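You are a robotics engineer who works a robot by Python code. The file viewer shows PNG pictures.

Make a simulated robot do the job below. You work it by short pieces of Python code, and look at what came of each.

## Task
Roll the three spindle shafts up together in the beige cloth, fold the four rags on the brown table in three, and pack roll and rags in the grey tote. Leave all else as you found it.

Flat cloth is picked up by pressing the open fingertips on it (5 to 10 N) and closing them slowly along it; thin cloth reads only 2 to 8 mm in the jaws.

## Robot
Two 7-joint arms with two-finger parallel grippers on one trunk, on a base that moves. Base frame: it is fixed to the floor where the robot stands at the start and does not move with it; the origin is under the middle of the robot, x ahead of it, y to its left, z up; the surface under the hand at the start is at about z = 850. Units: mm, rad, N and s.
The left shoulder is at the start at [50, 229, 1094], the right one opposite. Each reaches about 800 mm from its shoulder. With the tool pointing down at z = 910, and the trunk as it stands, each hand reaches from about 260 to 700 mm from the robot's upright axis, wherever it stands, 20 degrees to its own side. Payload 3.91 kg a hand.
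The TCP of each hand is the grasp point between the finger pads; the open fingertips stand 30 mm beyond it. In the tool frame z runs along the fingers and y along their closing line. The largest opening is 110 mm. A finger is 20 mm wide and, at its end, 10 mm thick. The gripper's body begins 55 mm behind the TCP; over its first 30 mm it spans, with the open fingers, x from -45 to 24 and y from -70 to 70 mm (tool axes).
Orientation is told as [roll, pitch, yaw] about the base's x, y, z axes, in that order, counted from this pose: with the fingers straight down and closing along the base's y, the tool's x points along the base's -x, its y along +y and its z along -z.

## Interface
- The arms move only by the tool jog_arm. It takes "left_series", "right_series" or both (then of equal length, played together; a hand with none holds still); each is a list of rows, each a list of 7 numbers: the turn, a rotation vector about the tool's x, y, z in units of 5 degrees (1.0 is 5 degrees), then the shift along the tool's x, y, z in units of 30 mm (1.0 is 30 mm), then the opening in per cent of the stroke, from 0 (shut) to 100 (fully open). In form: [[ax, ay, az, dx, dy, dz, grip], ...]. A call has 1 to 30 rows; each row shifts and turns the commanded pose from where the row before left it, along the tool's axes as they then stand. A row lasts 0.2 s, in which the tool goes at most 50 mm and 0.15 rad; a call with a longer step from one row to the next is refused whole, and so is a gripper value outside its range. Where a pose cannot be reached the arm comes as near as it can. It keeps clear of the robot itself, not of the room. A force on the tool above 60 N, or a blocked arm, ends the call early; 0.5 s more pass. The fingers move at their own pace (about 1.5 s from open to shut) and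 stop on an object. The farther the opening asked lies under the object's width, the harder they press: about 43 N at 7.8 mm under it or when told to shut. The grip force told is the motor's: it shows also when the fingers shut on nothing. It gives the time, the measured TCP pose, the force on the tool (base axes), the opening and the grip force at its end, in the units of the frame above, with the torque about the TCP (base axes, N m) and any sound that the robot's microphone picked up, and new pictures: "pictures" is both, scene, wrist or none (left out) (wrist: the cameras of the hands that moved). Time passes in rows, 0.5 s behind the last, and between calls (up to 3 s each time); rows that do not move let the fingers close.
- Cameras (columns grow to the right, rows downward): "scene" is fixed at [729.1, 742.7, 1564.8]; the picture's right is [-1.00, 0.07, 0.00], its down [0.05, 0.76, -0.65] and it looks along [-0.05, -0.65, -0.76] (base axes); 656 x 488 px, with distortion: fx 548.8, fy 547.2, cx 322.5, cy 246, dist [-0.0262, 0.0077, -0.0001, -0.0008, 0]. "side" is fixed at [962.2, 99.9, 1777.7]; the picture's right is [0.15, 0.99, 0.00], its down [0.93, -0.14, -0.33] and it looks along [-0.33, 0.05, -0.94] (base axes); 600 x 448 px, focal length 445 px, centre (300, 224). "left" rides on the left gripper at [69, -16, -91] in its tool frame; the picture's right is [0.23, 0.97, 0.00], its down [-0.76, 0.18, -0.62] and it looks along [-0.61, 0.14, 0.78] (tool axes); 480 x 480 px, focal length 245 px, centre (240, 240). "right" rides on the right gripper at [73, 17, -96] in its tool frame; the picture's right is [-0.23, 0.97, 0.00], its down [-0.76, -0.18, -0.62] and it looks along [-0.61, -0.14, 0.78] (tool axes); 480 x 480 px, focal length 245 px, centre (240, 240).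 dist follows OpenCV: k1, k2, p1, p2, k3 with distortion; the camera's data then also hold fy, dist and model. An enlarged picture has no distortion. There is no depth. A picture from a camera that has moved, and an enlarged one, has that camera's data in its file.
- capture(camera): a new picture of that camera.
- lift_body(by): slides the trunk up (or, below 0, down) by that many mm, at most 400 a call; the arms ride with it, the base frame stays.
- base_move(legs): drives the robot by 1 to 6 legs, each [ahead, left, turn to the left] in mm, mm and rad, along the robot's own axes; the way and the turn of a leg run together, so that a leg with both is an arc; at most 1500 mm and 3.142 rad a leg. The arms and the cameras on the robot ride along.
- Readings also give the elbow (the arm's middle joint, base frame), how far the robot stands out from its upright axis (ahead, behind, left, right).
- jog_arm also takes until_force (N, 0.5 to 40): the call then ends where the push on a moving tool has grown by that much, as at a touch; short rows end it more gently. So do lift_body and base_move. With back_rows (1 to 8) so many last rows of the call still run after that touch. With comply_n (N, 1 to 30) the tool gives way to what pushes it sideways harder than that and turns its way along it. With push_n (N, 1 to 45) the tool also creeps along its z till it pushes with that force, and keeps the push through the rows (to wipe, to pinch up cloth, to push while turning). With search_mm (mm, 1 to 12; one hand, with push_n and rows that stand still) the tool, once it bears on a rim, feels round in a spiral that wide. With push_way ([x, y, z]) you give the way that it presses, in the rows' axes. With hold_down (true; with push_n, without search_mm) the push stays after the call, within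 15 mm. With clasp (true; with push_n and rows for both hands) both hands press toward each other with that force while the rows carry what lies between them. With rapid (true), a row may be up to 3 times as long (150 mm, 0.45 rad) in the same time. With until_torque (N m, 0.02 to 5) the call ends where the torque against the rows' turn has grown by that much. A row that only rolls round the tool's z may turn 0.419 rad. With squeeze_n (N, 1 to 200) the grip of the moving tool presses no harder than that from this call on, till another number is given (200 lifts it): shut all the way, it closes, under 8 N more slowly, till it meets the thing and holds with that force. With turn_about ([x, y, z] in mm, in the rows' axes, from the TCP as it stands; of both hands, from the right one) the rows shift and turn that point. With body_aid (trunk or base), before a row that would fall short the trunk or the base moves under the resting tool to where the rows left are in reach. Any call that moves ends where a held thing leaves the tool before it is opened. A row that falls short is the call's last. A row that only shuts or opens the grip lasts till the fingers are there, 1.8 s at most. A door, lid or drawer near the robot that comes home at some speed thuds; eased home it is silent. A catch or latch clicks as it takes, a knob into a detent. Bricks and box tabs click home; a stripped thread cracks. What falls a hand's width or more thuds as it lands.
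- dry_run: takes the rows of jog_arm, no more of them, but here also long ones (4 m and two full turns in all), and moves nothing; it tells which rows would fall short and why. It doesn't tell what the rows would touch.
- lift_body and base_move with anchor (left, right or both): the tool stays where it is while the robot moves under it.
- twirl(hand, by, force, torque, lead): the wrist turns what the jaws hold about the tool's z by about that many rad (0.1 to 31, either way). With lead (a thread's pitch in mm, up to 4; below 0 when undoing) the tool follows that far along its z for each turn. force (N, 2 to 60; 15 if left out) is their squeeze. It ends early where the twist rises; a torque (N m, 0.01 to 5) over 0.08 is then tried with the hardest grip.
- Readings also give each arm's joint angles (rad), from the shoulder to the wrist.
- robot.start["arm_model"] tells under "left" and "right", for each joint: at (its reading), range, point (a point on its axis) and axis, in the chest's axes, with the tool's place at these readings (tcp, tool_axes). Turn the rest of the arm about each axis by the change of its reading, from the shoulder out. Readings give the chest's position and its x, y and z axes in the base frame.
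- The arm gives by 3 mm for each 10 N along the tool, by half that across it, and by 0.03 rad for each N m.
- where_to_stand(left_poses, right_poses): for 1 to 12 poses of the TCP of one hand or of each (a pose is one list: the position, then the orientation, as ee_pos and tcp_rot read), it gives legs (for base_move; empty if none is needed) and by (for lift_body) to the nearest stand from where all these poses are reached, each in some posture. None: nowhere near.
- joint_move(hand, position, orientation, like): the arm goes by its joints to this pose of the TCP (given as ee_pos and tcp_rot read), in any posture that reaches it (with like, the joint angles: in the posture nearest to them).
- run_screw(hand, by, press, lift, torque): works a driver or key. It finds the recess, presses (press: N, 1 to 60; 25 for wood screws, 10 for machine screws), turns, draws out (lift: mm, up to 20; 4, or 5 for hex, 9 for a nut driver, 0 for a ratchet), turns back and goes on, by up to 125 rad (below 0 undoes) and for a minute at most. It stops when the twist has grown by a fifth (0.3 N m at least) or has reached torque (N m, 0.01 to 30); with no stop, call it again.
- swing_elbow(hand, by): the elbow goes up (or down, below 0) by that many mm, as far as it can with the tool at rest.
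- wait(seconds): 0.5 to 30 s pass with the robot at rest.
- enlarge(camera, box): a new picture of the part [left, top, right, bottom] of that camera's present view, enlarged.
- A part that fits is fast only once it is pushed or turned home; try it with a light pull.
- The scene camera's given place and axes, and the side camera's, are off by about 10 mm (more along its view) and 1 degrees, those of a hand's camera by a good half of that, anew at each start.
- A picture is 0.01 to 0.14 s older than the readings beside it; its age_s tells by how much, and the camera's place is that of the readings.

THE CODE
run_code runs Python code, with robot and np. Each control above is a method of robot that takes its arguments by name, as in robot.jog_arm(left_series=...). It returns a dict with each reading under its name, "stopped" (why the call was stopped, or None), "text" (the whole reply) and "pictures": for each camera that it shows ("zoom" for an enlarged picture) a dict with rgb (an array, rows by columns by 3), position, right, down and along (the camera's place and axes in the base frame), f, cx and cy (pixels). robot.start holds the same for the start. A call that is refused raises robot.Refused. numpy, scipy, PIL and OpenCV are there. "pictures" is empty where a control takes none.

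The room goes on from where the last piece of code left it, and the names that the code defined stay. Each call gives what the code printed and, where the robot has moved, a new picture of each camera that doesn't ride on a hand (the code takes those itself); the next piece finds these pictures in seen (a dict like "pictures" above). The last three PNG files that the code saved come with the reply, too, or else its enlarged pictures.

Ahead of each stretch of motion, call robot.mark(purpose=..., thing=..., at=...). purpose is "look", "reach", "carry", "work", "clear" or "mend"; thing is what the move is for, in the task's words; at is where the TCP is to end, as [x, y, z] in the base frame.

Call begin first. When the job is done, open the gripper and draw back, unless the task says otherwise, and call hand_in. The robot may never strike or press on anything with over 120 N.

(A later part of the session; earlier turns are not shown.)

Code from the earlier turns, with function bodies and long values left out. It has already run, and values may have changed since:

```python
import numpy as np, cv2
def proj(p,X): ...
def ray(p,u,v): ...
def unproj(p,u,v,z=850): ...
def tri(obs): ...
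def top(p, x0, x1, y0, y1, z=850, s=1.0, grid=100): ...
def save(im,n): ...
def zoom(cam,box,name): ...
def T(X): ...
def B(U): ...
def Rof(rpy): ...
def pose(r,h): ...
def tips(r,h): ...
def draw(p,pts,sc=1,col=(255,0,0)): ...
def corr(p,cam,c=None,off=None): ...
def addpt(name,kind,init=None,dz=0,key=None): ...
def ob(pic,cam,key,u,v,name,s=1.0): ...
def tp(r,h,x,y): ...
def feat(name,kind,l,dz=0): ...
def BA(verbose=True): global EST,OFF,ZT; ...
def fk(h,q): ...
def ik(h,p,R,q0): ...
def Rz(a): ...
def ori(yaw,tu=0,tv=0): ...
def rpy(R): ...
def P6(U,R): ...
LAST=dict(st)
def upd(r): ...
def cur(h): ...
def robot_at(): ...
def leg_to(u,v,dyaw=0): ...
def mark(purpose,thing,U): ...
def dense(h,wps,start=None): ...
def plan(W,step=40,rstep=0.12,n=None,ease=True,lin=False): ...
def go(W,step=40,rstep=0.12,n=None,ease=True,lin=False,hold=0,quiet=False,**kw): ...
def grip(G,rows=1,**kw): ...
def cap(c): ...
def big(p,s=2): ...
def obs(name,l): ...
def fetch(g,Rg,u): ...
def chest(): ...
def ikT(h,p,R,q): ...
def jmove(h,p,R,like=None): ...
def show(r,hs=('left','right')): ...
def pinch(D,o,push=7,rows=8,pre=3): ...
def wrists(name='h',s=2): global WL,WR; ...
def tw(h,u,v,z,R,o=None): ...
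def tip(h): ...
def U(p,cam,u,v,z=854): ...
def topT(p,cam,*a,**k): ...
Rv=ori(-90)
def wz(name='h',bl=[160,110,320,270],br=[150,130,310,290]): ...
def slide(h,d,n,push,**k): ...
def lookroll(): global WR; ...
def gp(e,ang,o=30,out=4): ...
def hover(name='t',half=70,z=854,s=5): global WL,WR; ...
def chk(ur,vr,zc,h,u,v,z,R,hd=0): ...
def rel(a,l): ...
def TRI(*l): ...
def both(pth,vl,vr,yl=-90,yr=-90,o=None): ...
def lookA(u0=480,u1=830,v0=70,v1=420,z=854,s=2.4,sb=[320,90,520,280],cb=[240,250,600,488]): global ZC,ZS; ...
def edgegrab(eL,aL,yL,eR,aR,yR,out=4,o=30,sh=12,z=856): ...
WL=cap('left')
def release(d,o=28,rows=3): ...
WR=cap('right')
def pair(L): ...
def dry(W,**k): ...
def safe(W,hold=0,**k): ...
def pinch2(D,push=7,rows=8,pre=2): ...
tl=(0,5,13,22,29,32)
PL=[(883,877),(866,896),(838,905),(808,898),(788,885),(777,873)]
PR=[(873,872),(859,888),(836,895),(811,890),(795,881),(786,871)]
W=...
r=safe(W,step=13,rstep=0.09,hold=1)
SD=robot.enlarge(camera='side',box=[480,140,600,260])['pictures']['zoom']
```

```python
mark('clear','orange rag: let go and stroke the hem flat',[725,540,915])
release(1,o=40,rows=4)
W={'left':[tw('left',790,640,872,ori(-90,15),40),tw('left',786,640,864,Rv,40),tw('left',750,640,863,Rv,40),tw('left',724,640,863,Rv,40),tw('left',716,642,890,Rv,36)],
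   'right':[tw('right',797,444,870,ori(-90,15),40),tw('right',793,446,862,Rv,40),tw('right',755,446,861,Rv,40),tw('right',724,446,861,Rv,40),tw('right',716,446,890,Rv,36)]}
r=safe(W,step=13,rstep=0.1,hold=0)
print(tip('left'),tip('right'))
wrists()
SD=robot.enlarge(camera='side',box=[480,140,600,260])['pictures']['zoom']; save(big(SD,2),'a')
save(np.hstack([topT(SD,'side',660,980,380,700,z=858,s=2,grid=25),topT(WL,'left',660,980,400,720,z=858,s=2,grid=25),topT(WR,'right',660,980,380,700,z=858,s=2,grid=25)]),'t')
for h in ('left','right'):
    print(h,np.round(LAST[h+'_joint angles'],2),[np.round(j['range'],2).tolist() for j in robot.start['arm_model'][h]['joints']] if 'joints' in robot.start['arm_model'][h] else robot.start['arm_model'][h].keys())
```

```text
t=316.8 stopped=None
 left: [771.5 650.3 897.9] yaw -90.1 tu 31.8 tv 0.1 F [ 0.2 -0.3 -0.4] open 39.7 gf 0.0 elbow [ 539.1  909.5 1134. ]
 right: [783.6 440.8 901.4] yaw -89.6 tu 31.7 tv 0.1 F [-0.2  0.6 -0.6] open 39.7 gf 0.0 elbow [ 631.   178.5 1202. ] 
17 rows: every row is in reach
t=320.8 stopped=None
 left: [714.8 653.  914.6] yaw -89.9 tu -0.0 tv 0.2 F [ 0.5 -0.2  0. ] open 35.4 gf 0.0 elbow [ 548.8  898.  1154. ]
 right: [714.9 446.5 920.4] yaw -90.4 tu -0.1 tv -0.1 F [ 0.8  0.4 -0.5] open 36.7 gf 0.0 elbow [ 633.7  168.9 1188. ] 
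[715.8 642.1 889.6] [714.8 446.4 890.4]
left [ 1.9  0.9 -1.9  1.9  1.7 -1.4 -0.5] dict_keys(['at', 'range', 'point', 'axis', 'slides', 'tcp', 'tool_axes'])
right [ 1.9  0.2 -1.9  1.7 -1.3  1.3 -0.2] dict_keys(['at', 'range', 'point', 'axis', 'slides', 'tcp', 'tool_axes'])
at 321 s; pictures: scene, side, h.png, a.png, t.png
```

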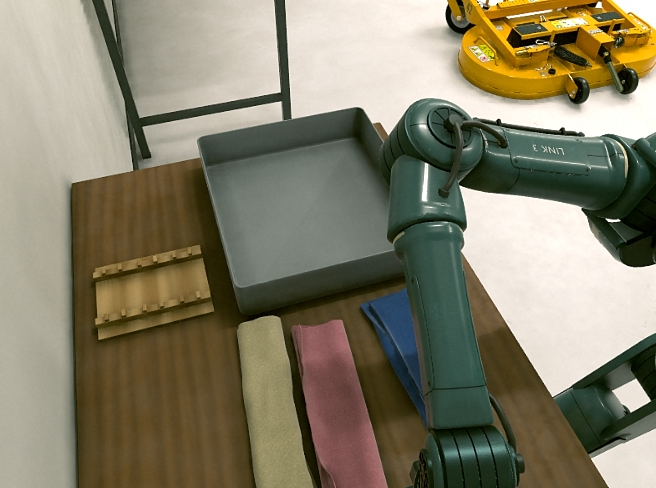

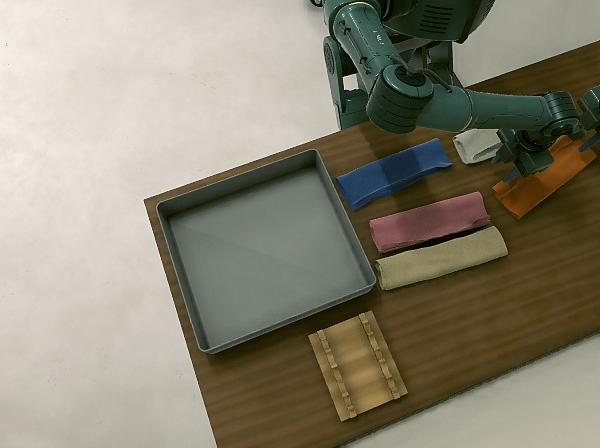

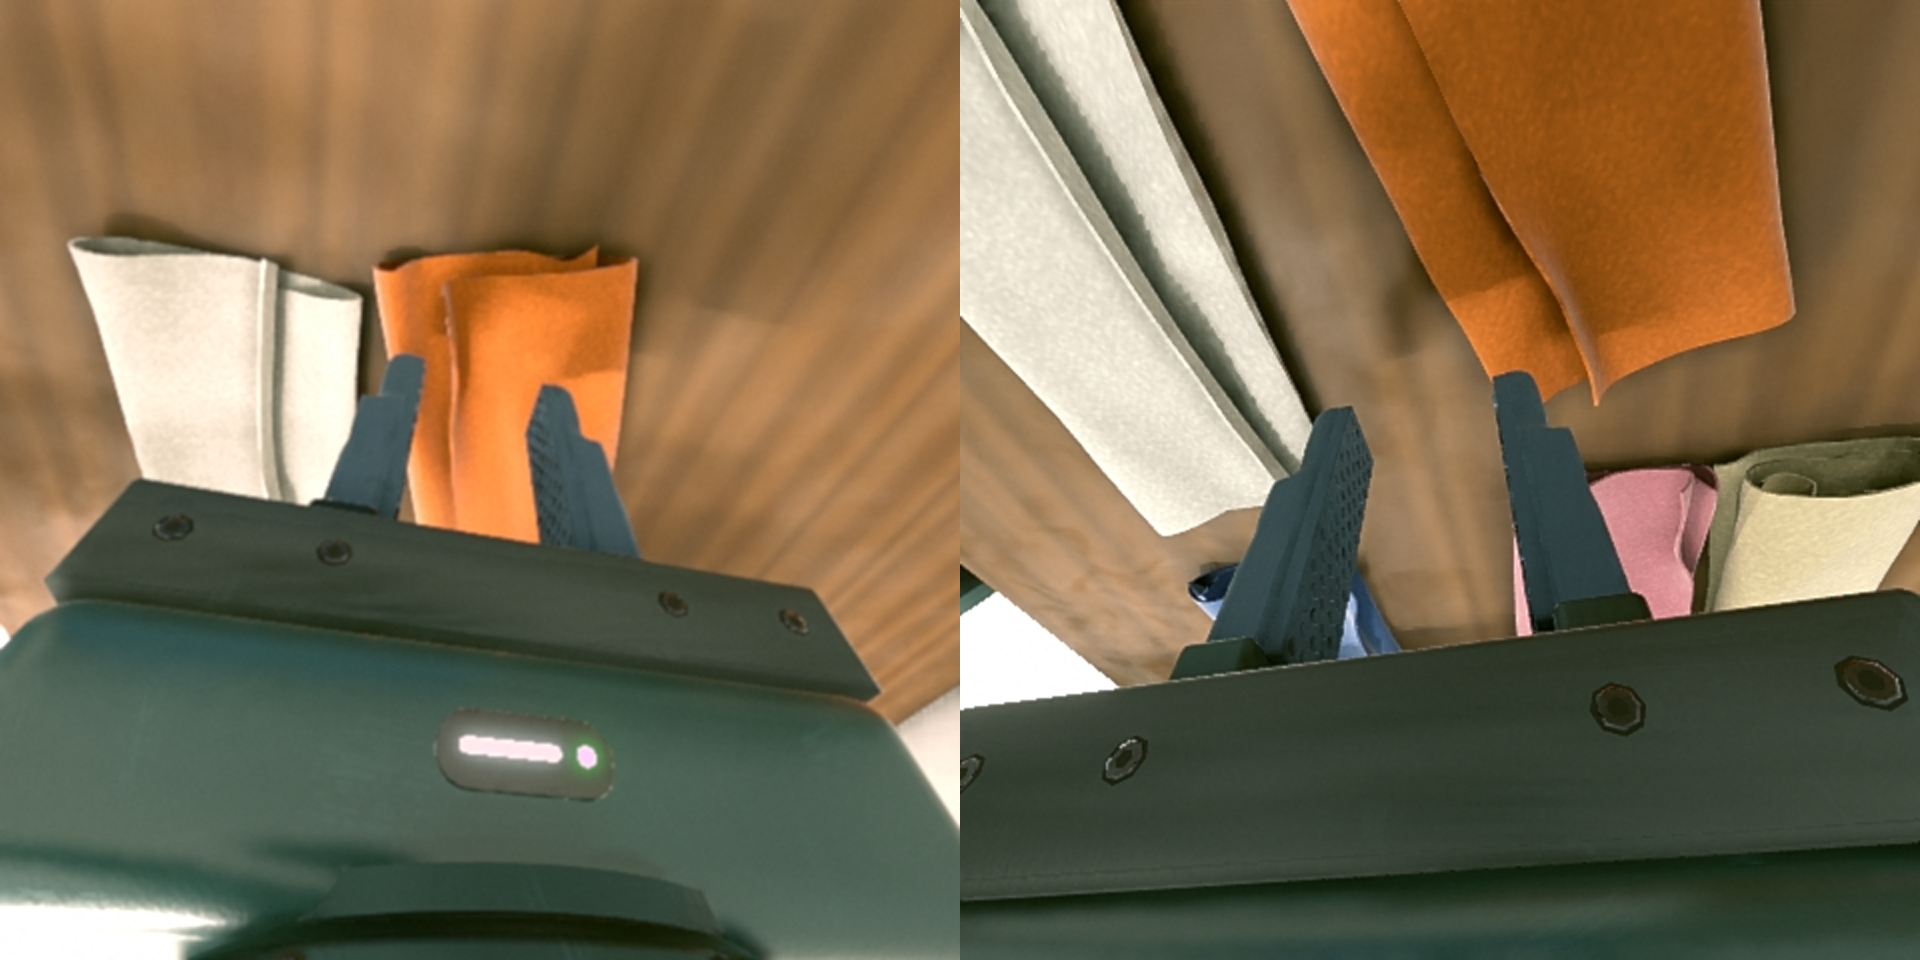

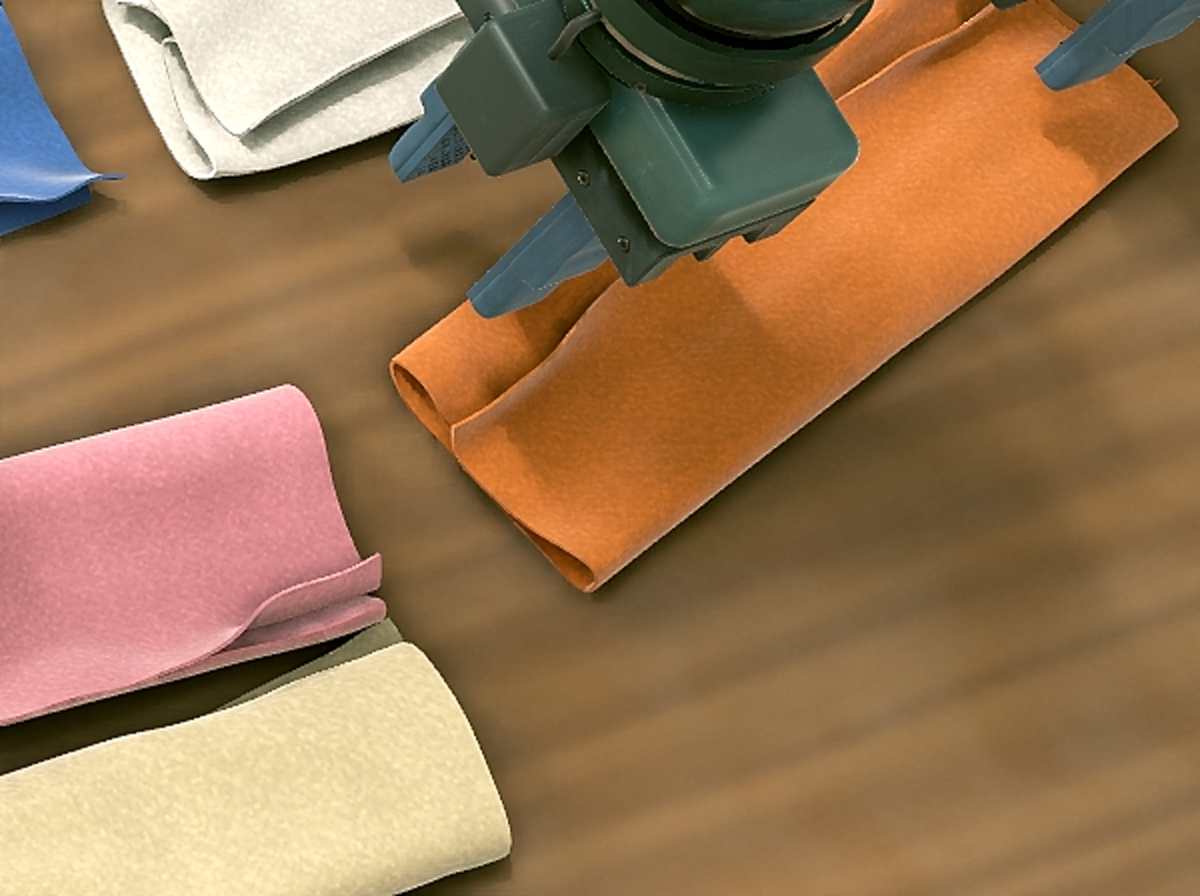

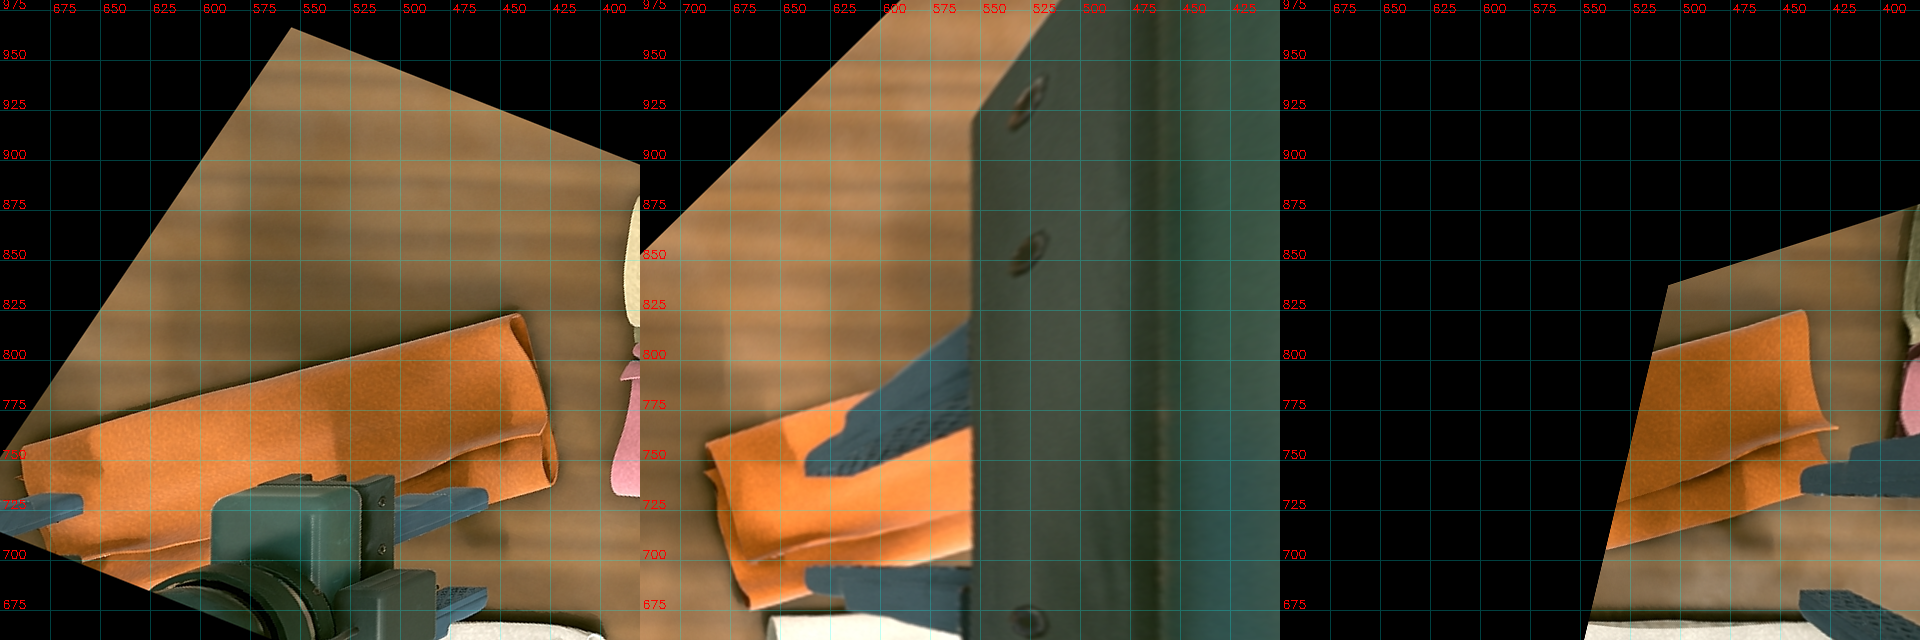

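```python
for h in ('left','right'): print(h,np.round(robot.start['arm_model'][h]['range'],2).tolist())
for h,(u,v) in (('left',(722,668)),('right',(776,440))):
    for y in ((14,-166) if h=='left' else (-166,14)):
        o=plan({h:[tw(h,u,v,890,ori(y))]},step=40,rstep=0.14)
        r=robot.dry_run(**o); print(h,y,r['text'][:400])
ZC=robot.enlarge(camera='scene',box=[180,90,460,330])['pictures']['zoom']; ZS=robot.enlarge(camera='side',box=[140,130,400,370])['pictures']['zoom']
save(np.hstack([topT(ZC,'scene',480,880,-300,110,z=857,s=2.3,grid=25),topT(ZS,'side',480,880,-300,110,z=857,s=2.3,grid=25)]),'t')
save(np.hstack([topT(ZC,'scene',480,880,-300,110,z=928,s=2.3,grid=25),topT(ZS,'side',480,880,-300,110,z=928,s=2.3,grid=25)]),'t2')
```

```text
left [[-1.15, 2.97], [-0.4, 2.57], [-2.57, 2.57], [0.03, 2.51], [-2.86, 2.86], [-2.01, 2.01], [-3.0, 3.0]]
right [[-1.15, 2.97], [-0.4, 2.57], [-2.57, 2.57], [0.03, 2.51], [-2.86, 2.86], [-2.01, 2.01], [-3.0, 3.0]]
left 14 every row is in reach
left -166 every row is in reach
right -166 every row is in reach
right 14 every row is in reach
at 321 s; pictures: scene, side, t.png, t2.png
```

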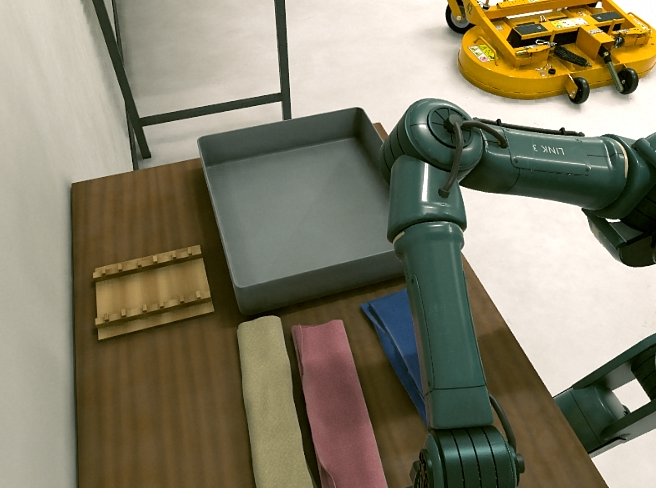

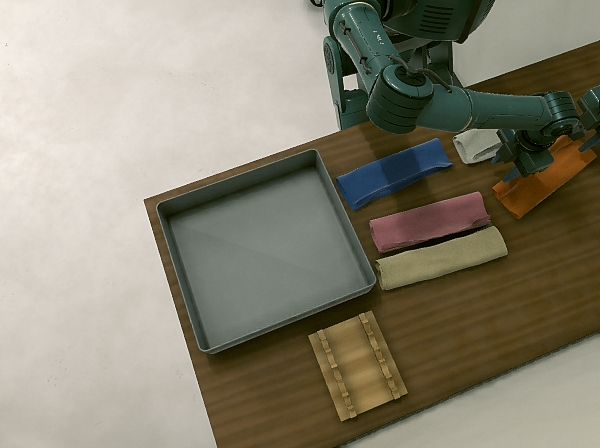

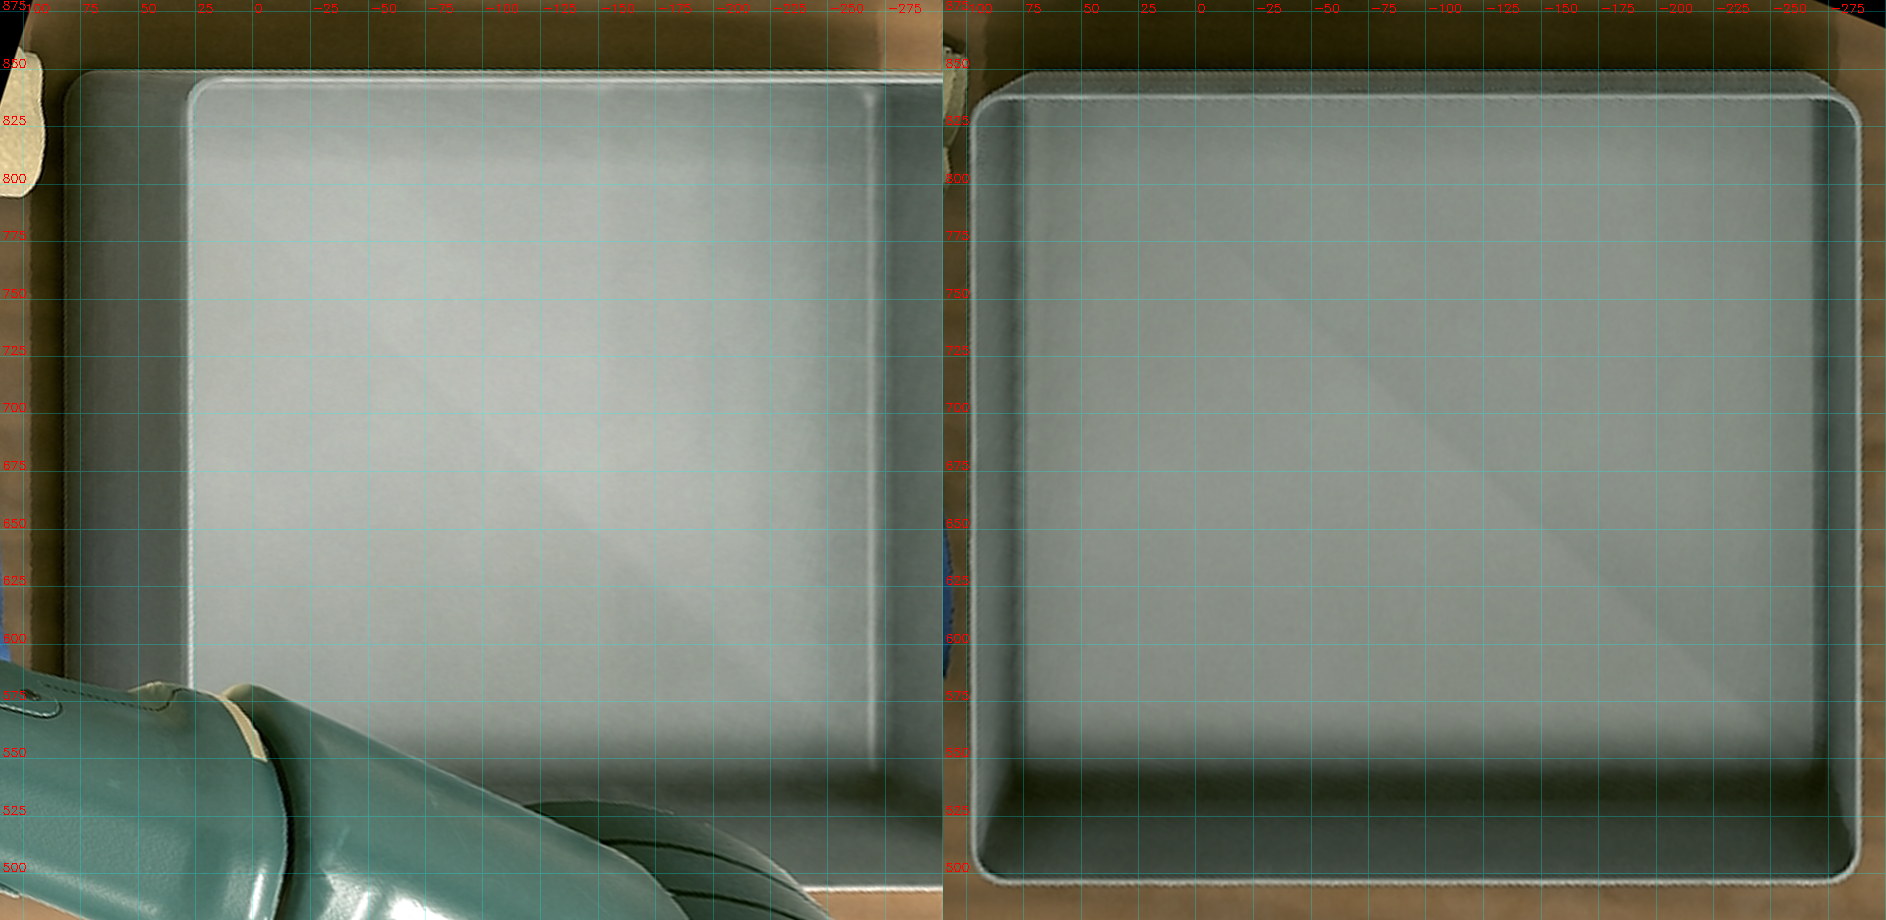

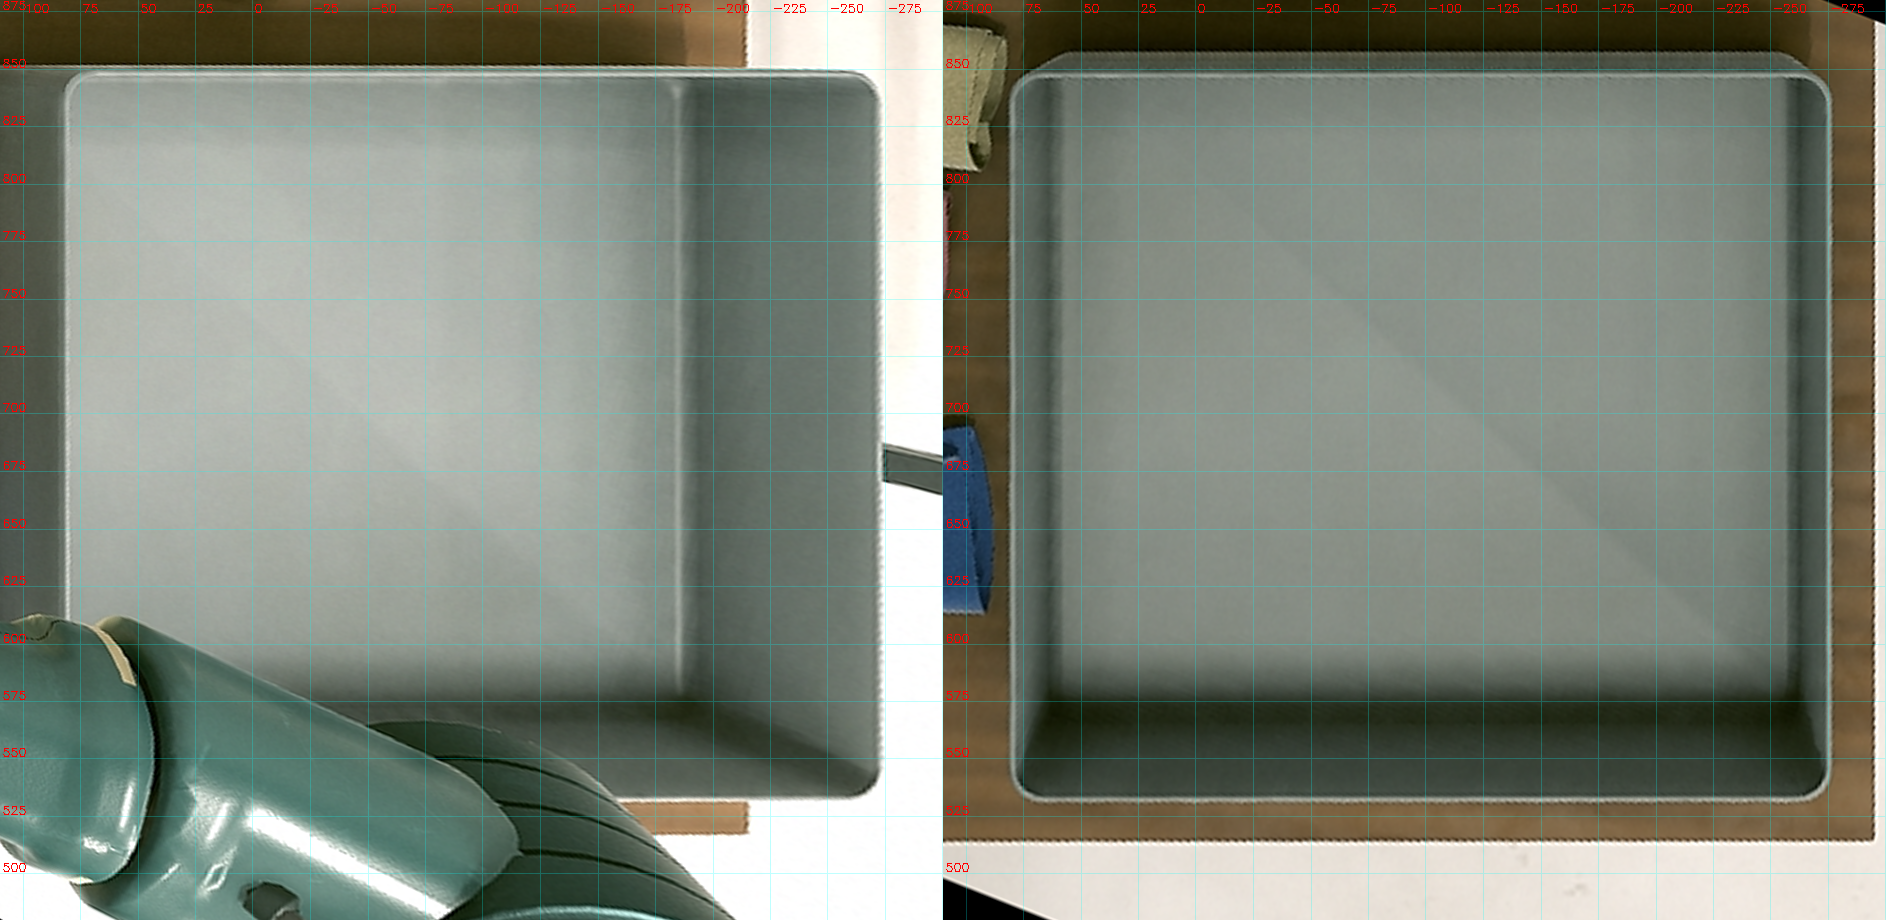

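```python
def endR(h,hd,t=5): return Rz(np.radians(hd))@ori(-180,0,t if h=='right' else -t)
def endpos(h,e,hd,o=34,out=4):
    return gp(e,hd+(90 if h=='left' else -90),o,out)
cA,nA=endpos('left',(718,680),14); cB,nB=endpos('right',(779,427.5),14); print(cA,cB)
mark('reach','folded orange rag: both ends',[750,553,915])
W={'left':[tw('left',719,655,900,ori(-128),34),tw('left',*cA,884,endR('left',14),34)],
   'right':[tw('right',745,442,900,ori(-128),34),tw('right',*cB,884,endR('right',14),34)]}
r=safe(W,step=25,rstep=0.14,hold=1)
hover('h',z=856); wrists('w')
```

```text
[721.1 667.4] [775.9 440.1]
13 rows: every row is in reach
t=324.0 stopped=None
 left: [720.2 680.9 908.3] yaw -165.8 tu 1.0 tv -5.0 F [ 0.4 -0.4  0.5] open 35.4 gf 0.1 elbow [ 521.9  923.7 1132.1]
 right: [777.1 437.8 913. ] yaw -165.6 tu -1.2 tv 5.0 F [0.7 0.3 0.1] open 33.8 gf 0.1 elbow [ 634.5  172.6 1185.9] 
left tip [721.7 667.3 883.4]
right tip [776.5 440.3 883.1]
at 324 s; pictures: scene, side, h.png, w.png
```

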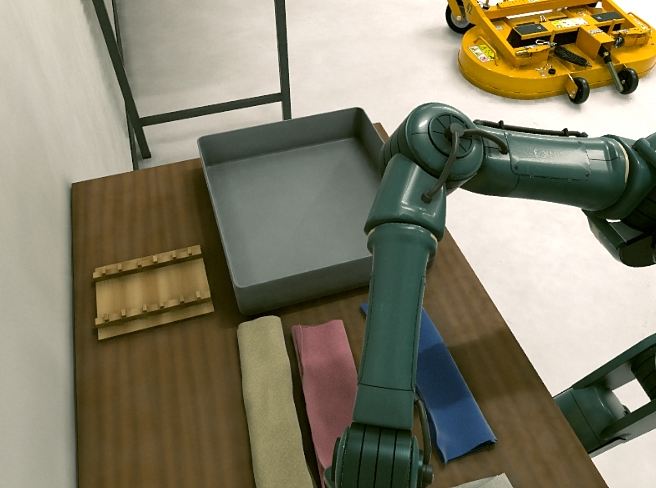

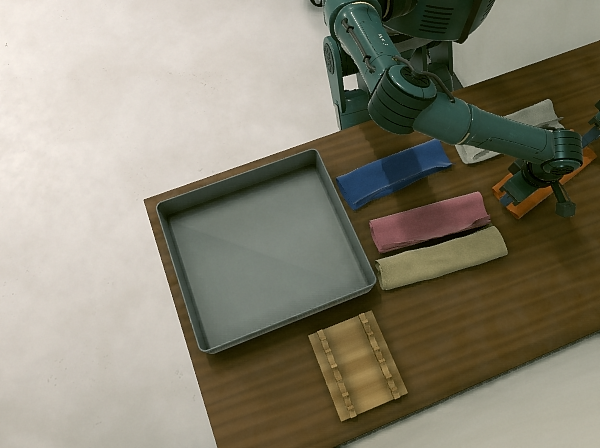

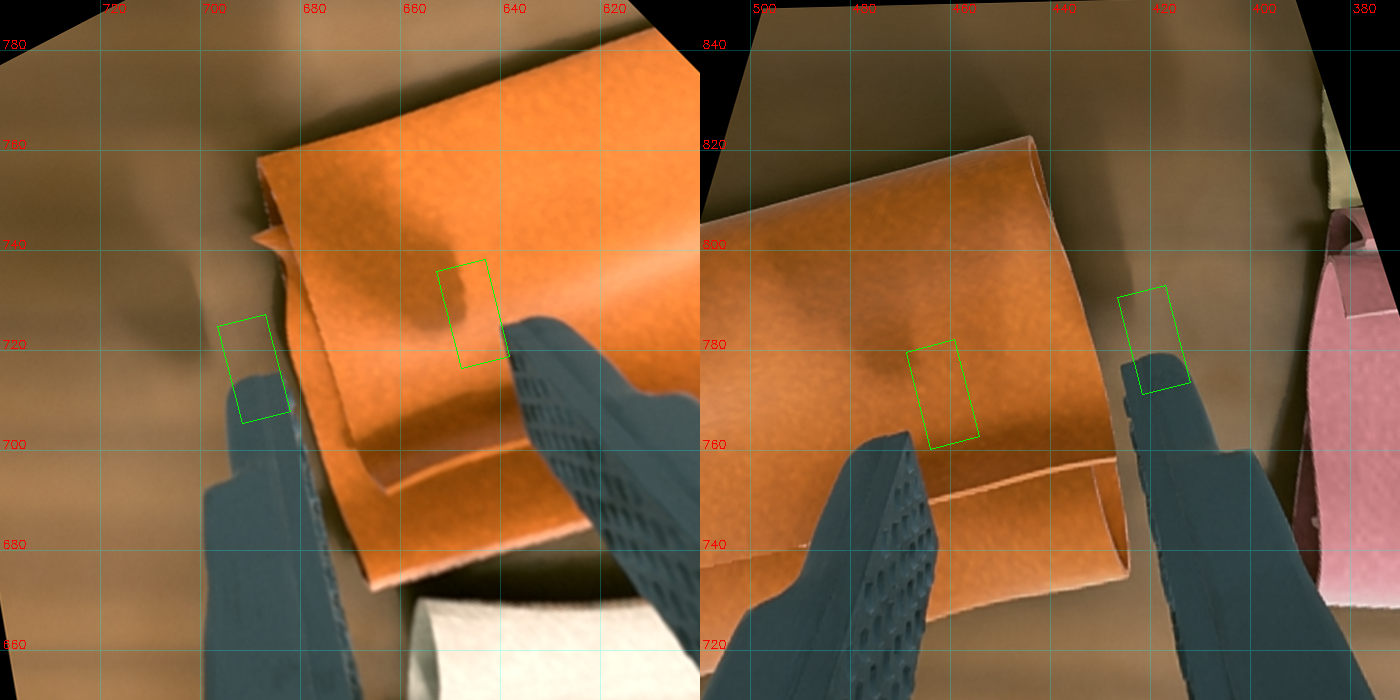

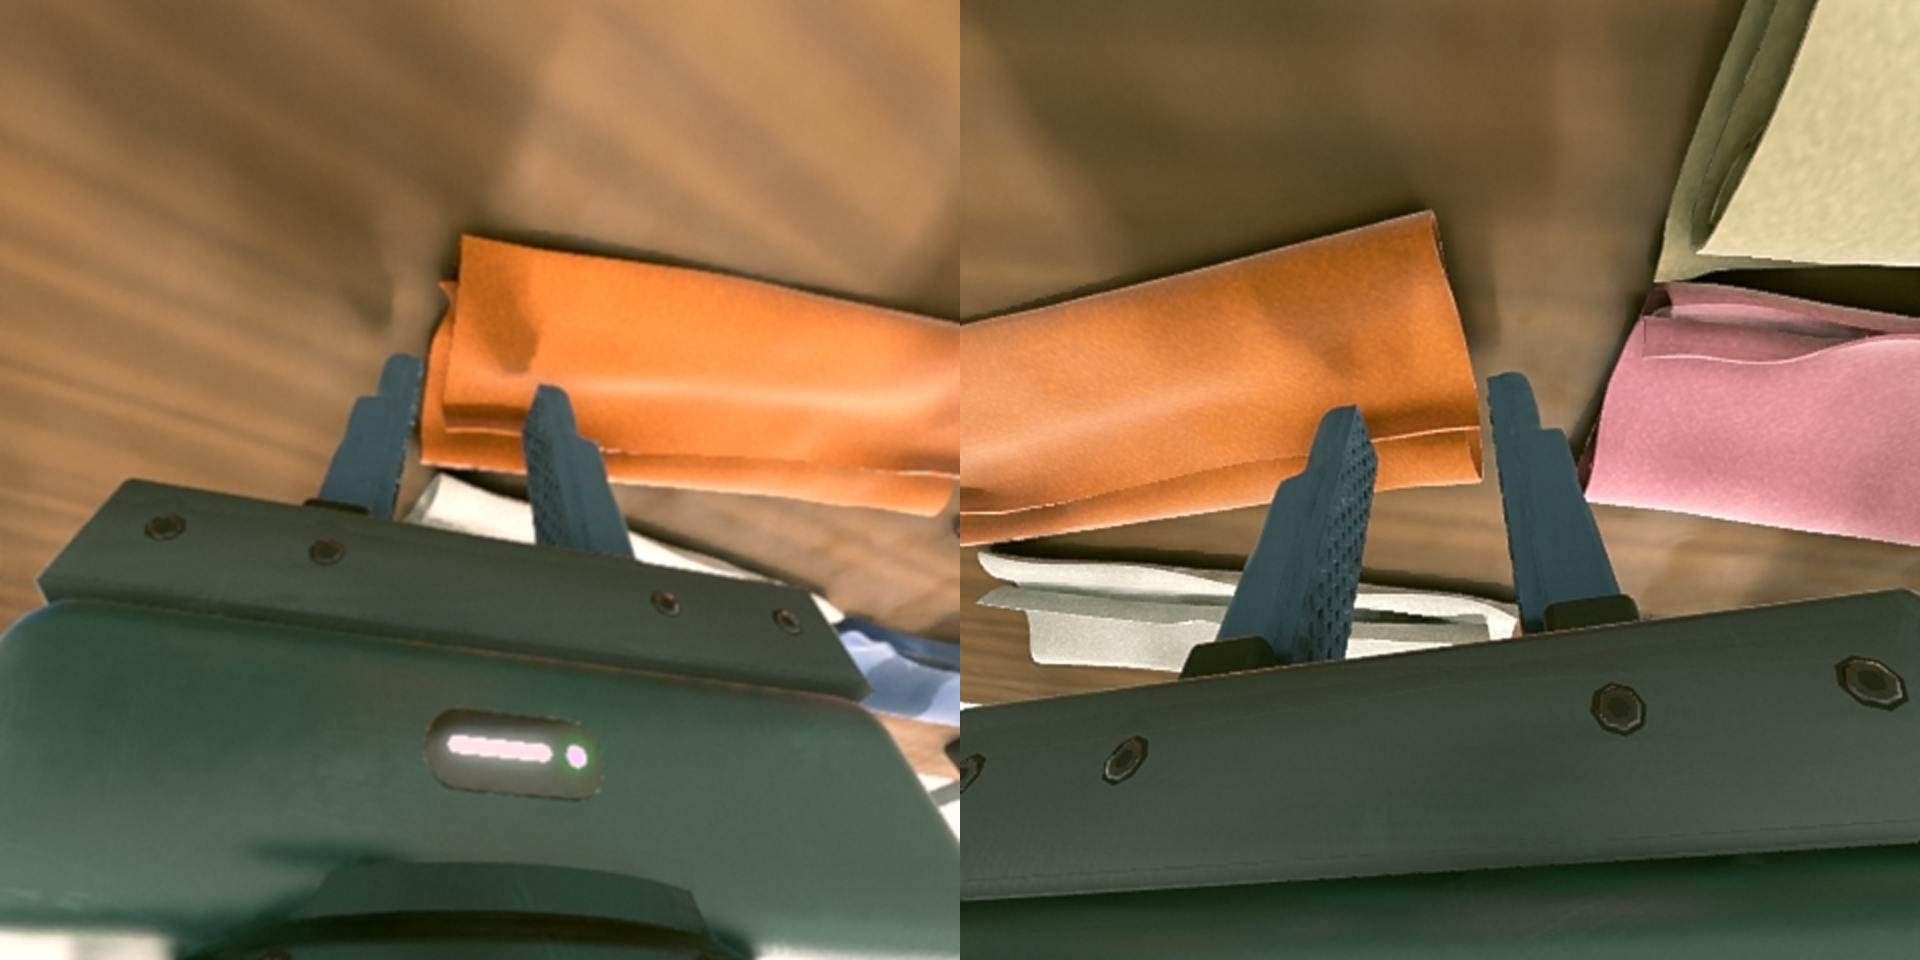

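```python
def enddown(E,hd,o=34,zs={'left':857.5,'right':856.5},sh=14,t=5):
    W={};D={}
    for h,e in E.items():
        c,n=endpos(h,e,hd[h] if isinstance(hd,dict) else hd,o); R=endR(h,hd[h] if isinstance(hd,dict) else hd,t)
        W[h]=[tw(h,*c,zs[h]+12,R,o),tw(h,*c,zs[h],R,o)]; D[h]=[*(-sh*n),-1.3]
    go(W,step=14,quiet=True)
    return pinch2(D,push=8,rows=8,pre=3)
r=enddown({'left':(720.5,682.5),'right':(784,432)},14)
print(tip('left'),tip('right')); wz(bl=[130,80,350,300],br=[130,80,350,300])
SD=robot.enlarge(camera='side',box=[480,120,600,240])['pictures']['zoom']; save(big(SD,2),'a')
```

```text
t=328.4 stopped=None
 left: [724.3 670.  881.5] yaw -166.3 tu 1.5 tv -5.0 F [0.3 1.4 6.8] open 3.5 gf 13.0 elbow [ 533.6  915.9 1125.9]
 right: [778.2 455.2 884.6] yaw -166.3 tu -0.8 tv 4.6 F [ 1.4 -1.7  9.1] open 8.9 gf 21.9 elbow [ 640.8  193.9 1173. ] 
[726.1 656.4 856.6] [777.8 457.6 854.7]
at 328 s; pictures: scene, side, h.png, a.png
```

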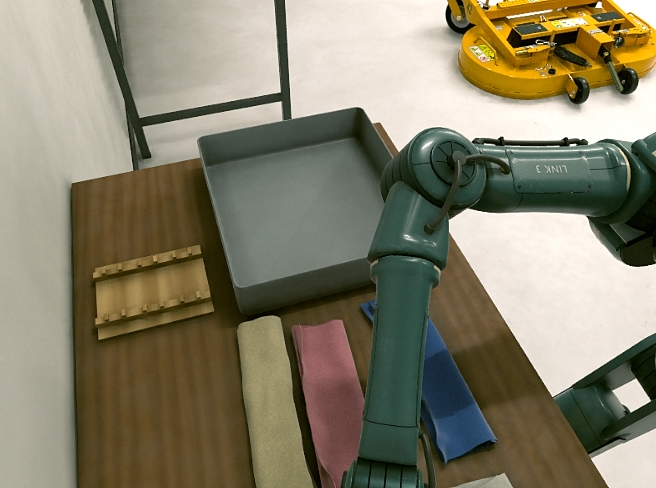

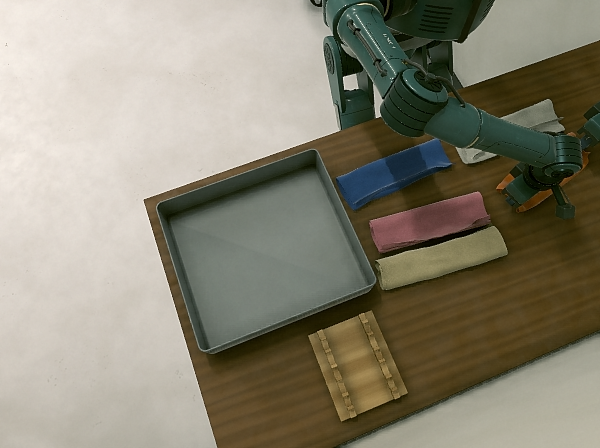

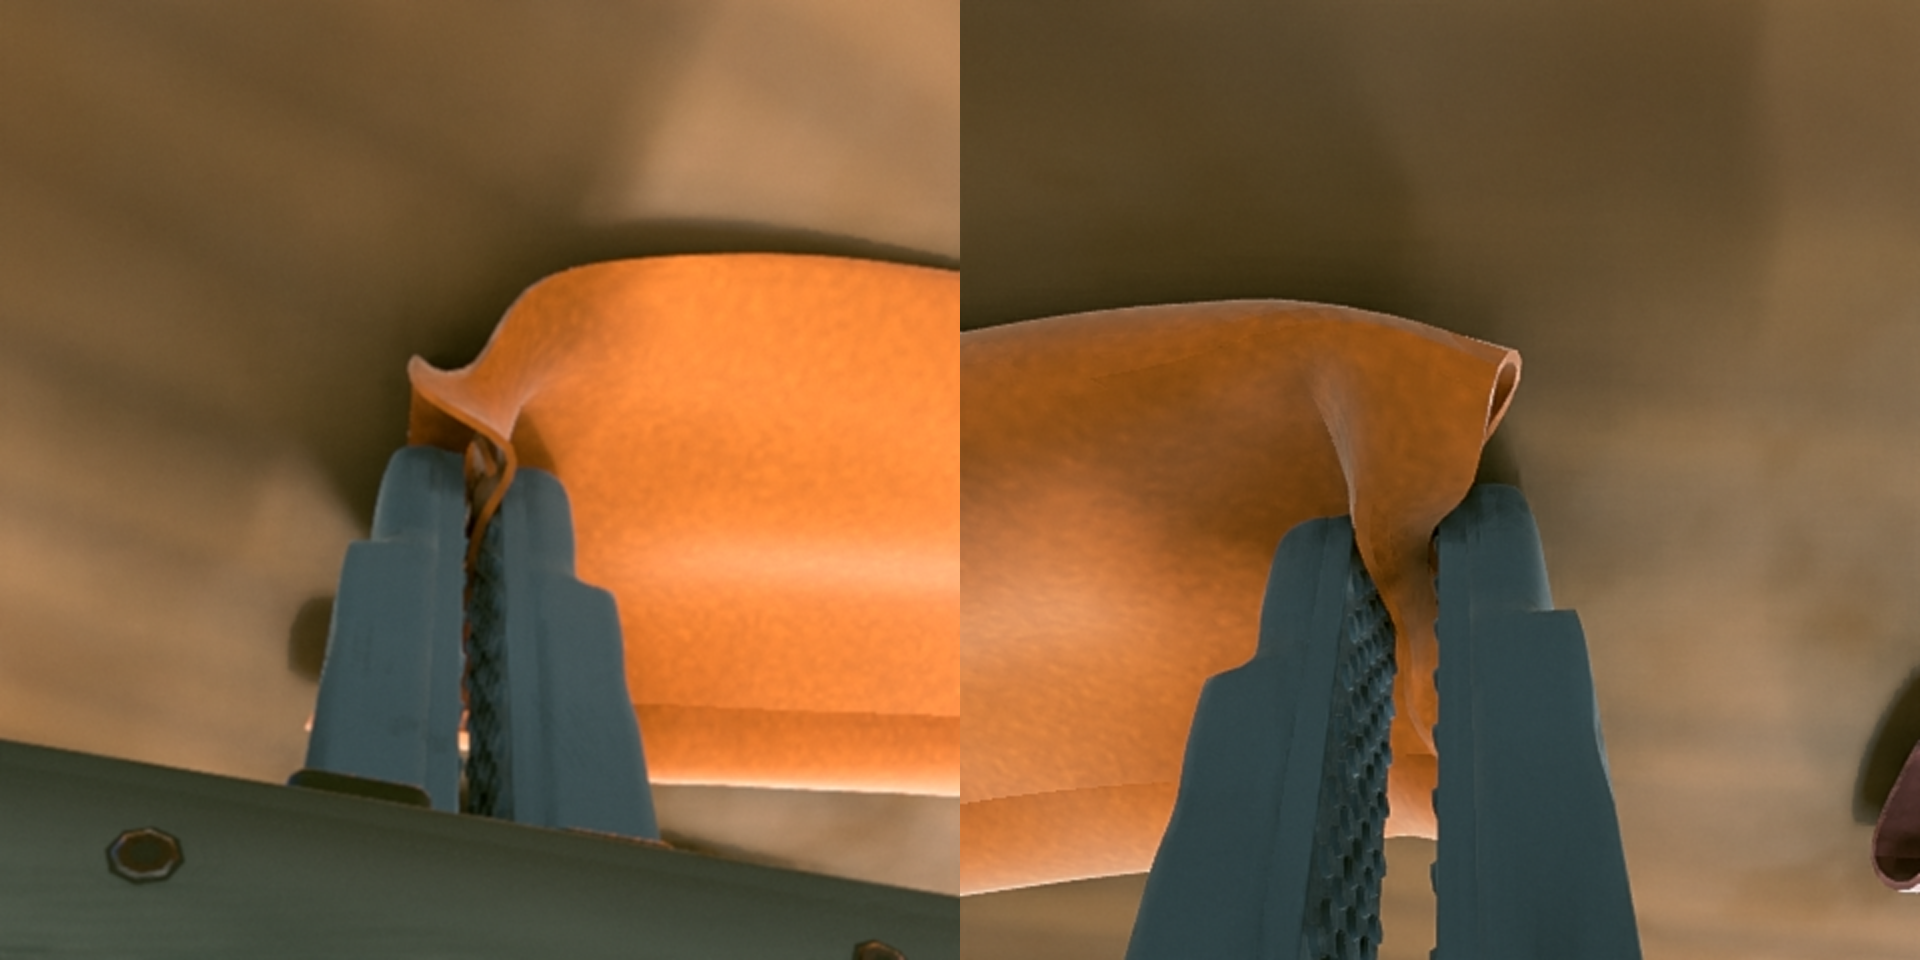

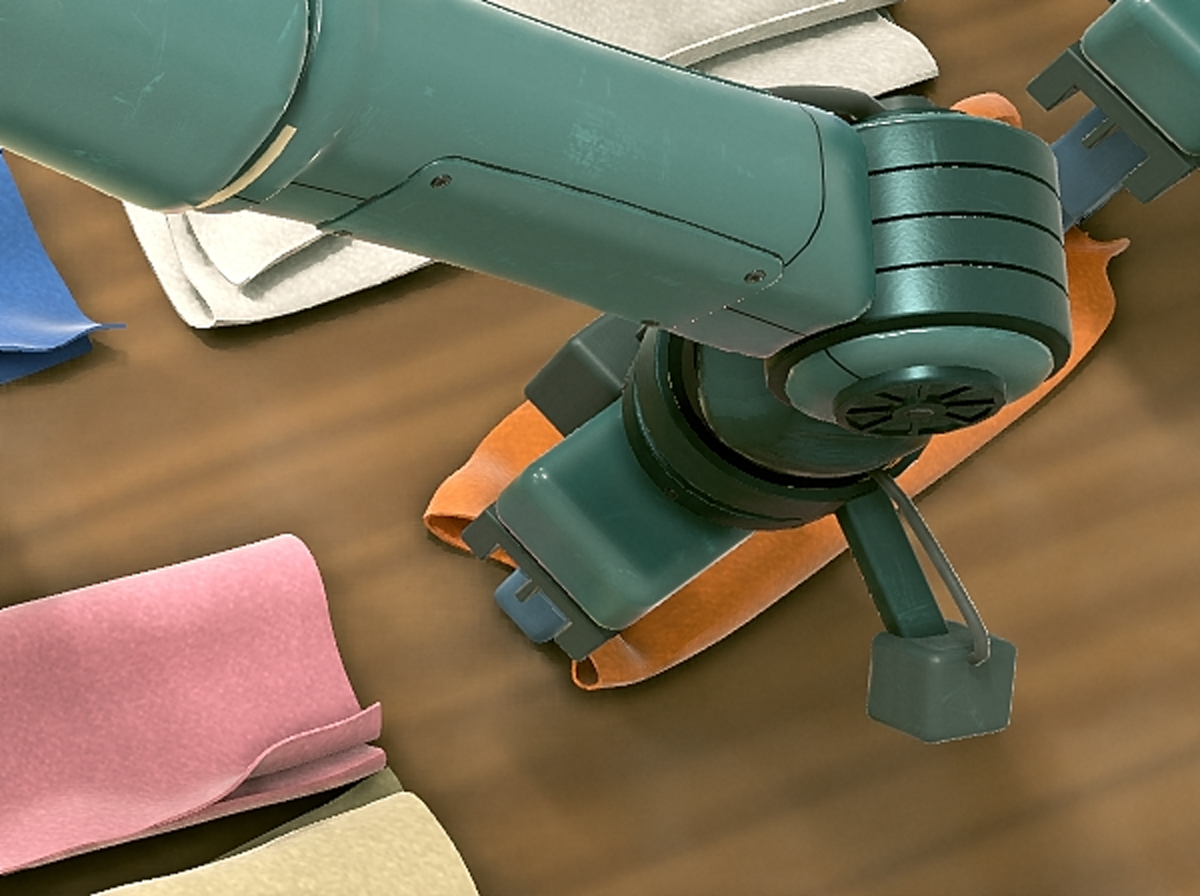

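```python
def pairE(L):
    """(centre u, v, z, heading, spread, tilt)"""
    W={'left':[],'right':[]}
    for u,v,z,hd,s,t in L:
        n=np.array([-np.sin(np.radians(hd)),np.cos(np.radians(hd))])
        W['left'].append(tw('left',*(np.array([u,v])+n*s/2),z+1.5,endR('left',hd,t))); W['right'].append(tw('right',*(np.array([u,v])-n*s/2),z,endR('right',hd,t)))
    return W
sc=cap('scene'); print(U(sc,'scene',148,157,0),U(sc,'scene',287,118,0))
print(np.linalg.norm(tip('left')[:2]-tip('right')[:2]))
mark('carry','folded orange rag to the tote',[695,-97,900])
W=pairE([(751,555,880,14,204,6),(742,535,925,10,203,8)])
r=safe(W,step=16,hold=1)
wrists()
SD=robot.enlarge(camera='side',box=[480,100,600,240])['pictures']['zoom']; save(big(SD,2),'a')
```

```text
[ 1037.2 -1427.2     0. ] [  390.6 -1515.9     0. ]
205.38488277462633
8 rows: every row is in reach
t=330.5 stopped=None
 left: [723.6 648.9 948.2] yaw -169.6 tu 1.0 tv -7.6 F [ 0.6 -0.6  0.3] open 3.5 gf 13.1 elbow [ 535.3  911.5 1145.9]
 right: [760.  431.5 950. ] yaw -169.7 tu -1.8 tv 7.9 F [ 0.9  0.5 -0.7] open 7.8 gf 18.8 elbow [ 623.2  149.4 1207.2]
at 331 s; pictures: scene, side, h.png, a.png
```

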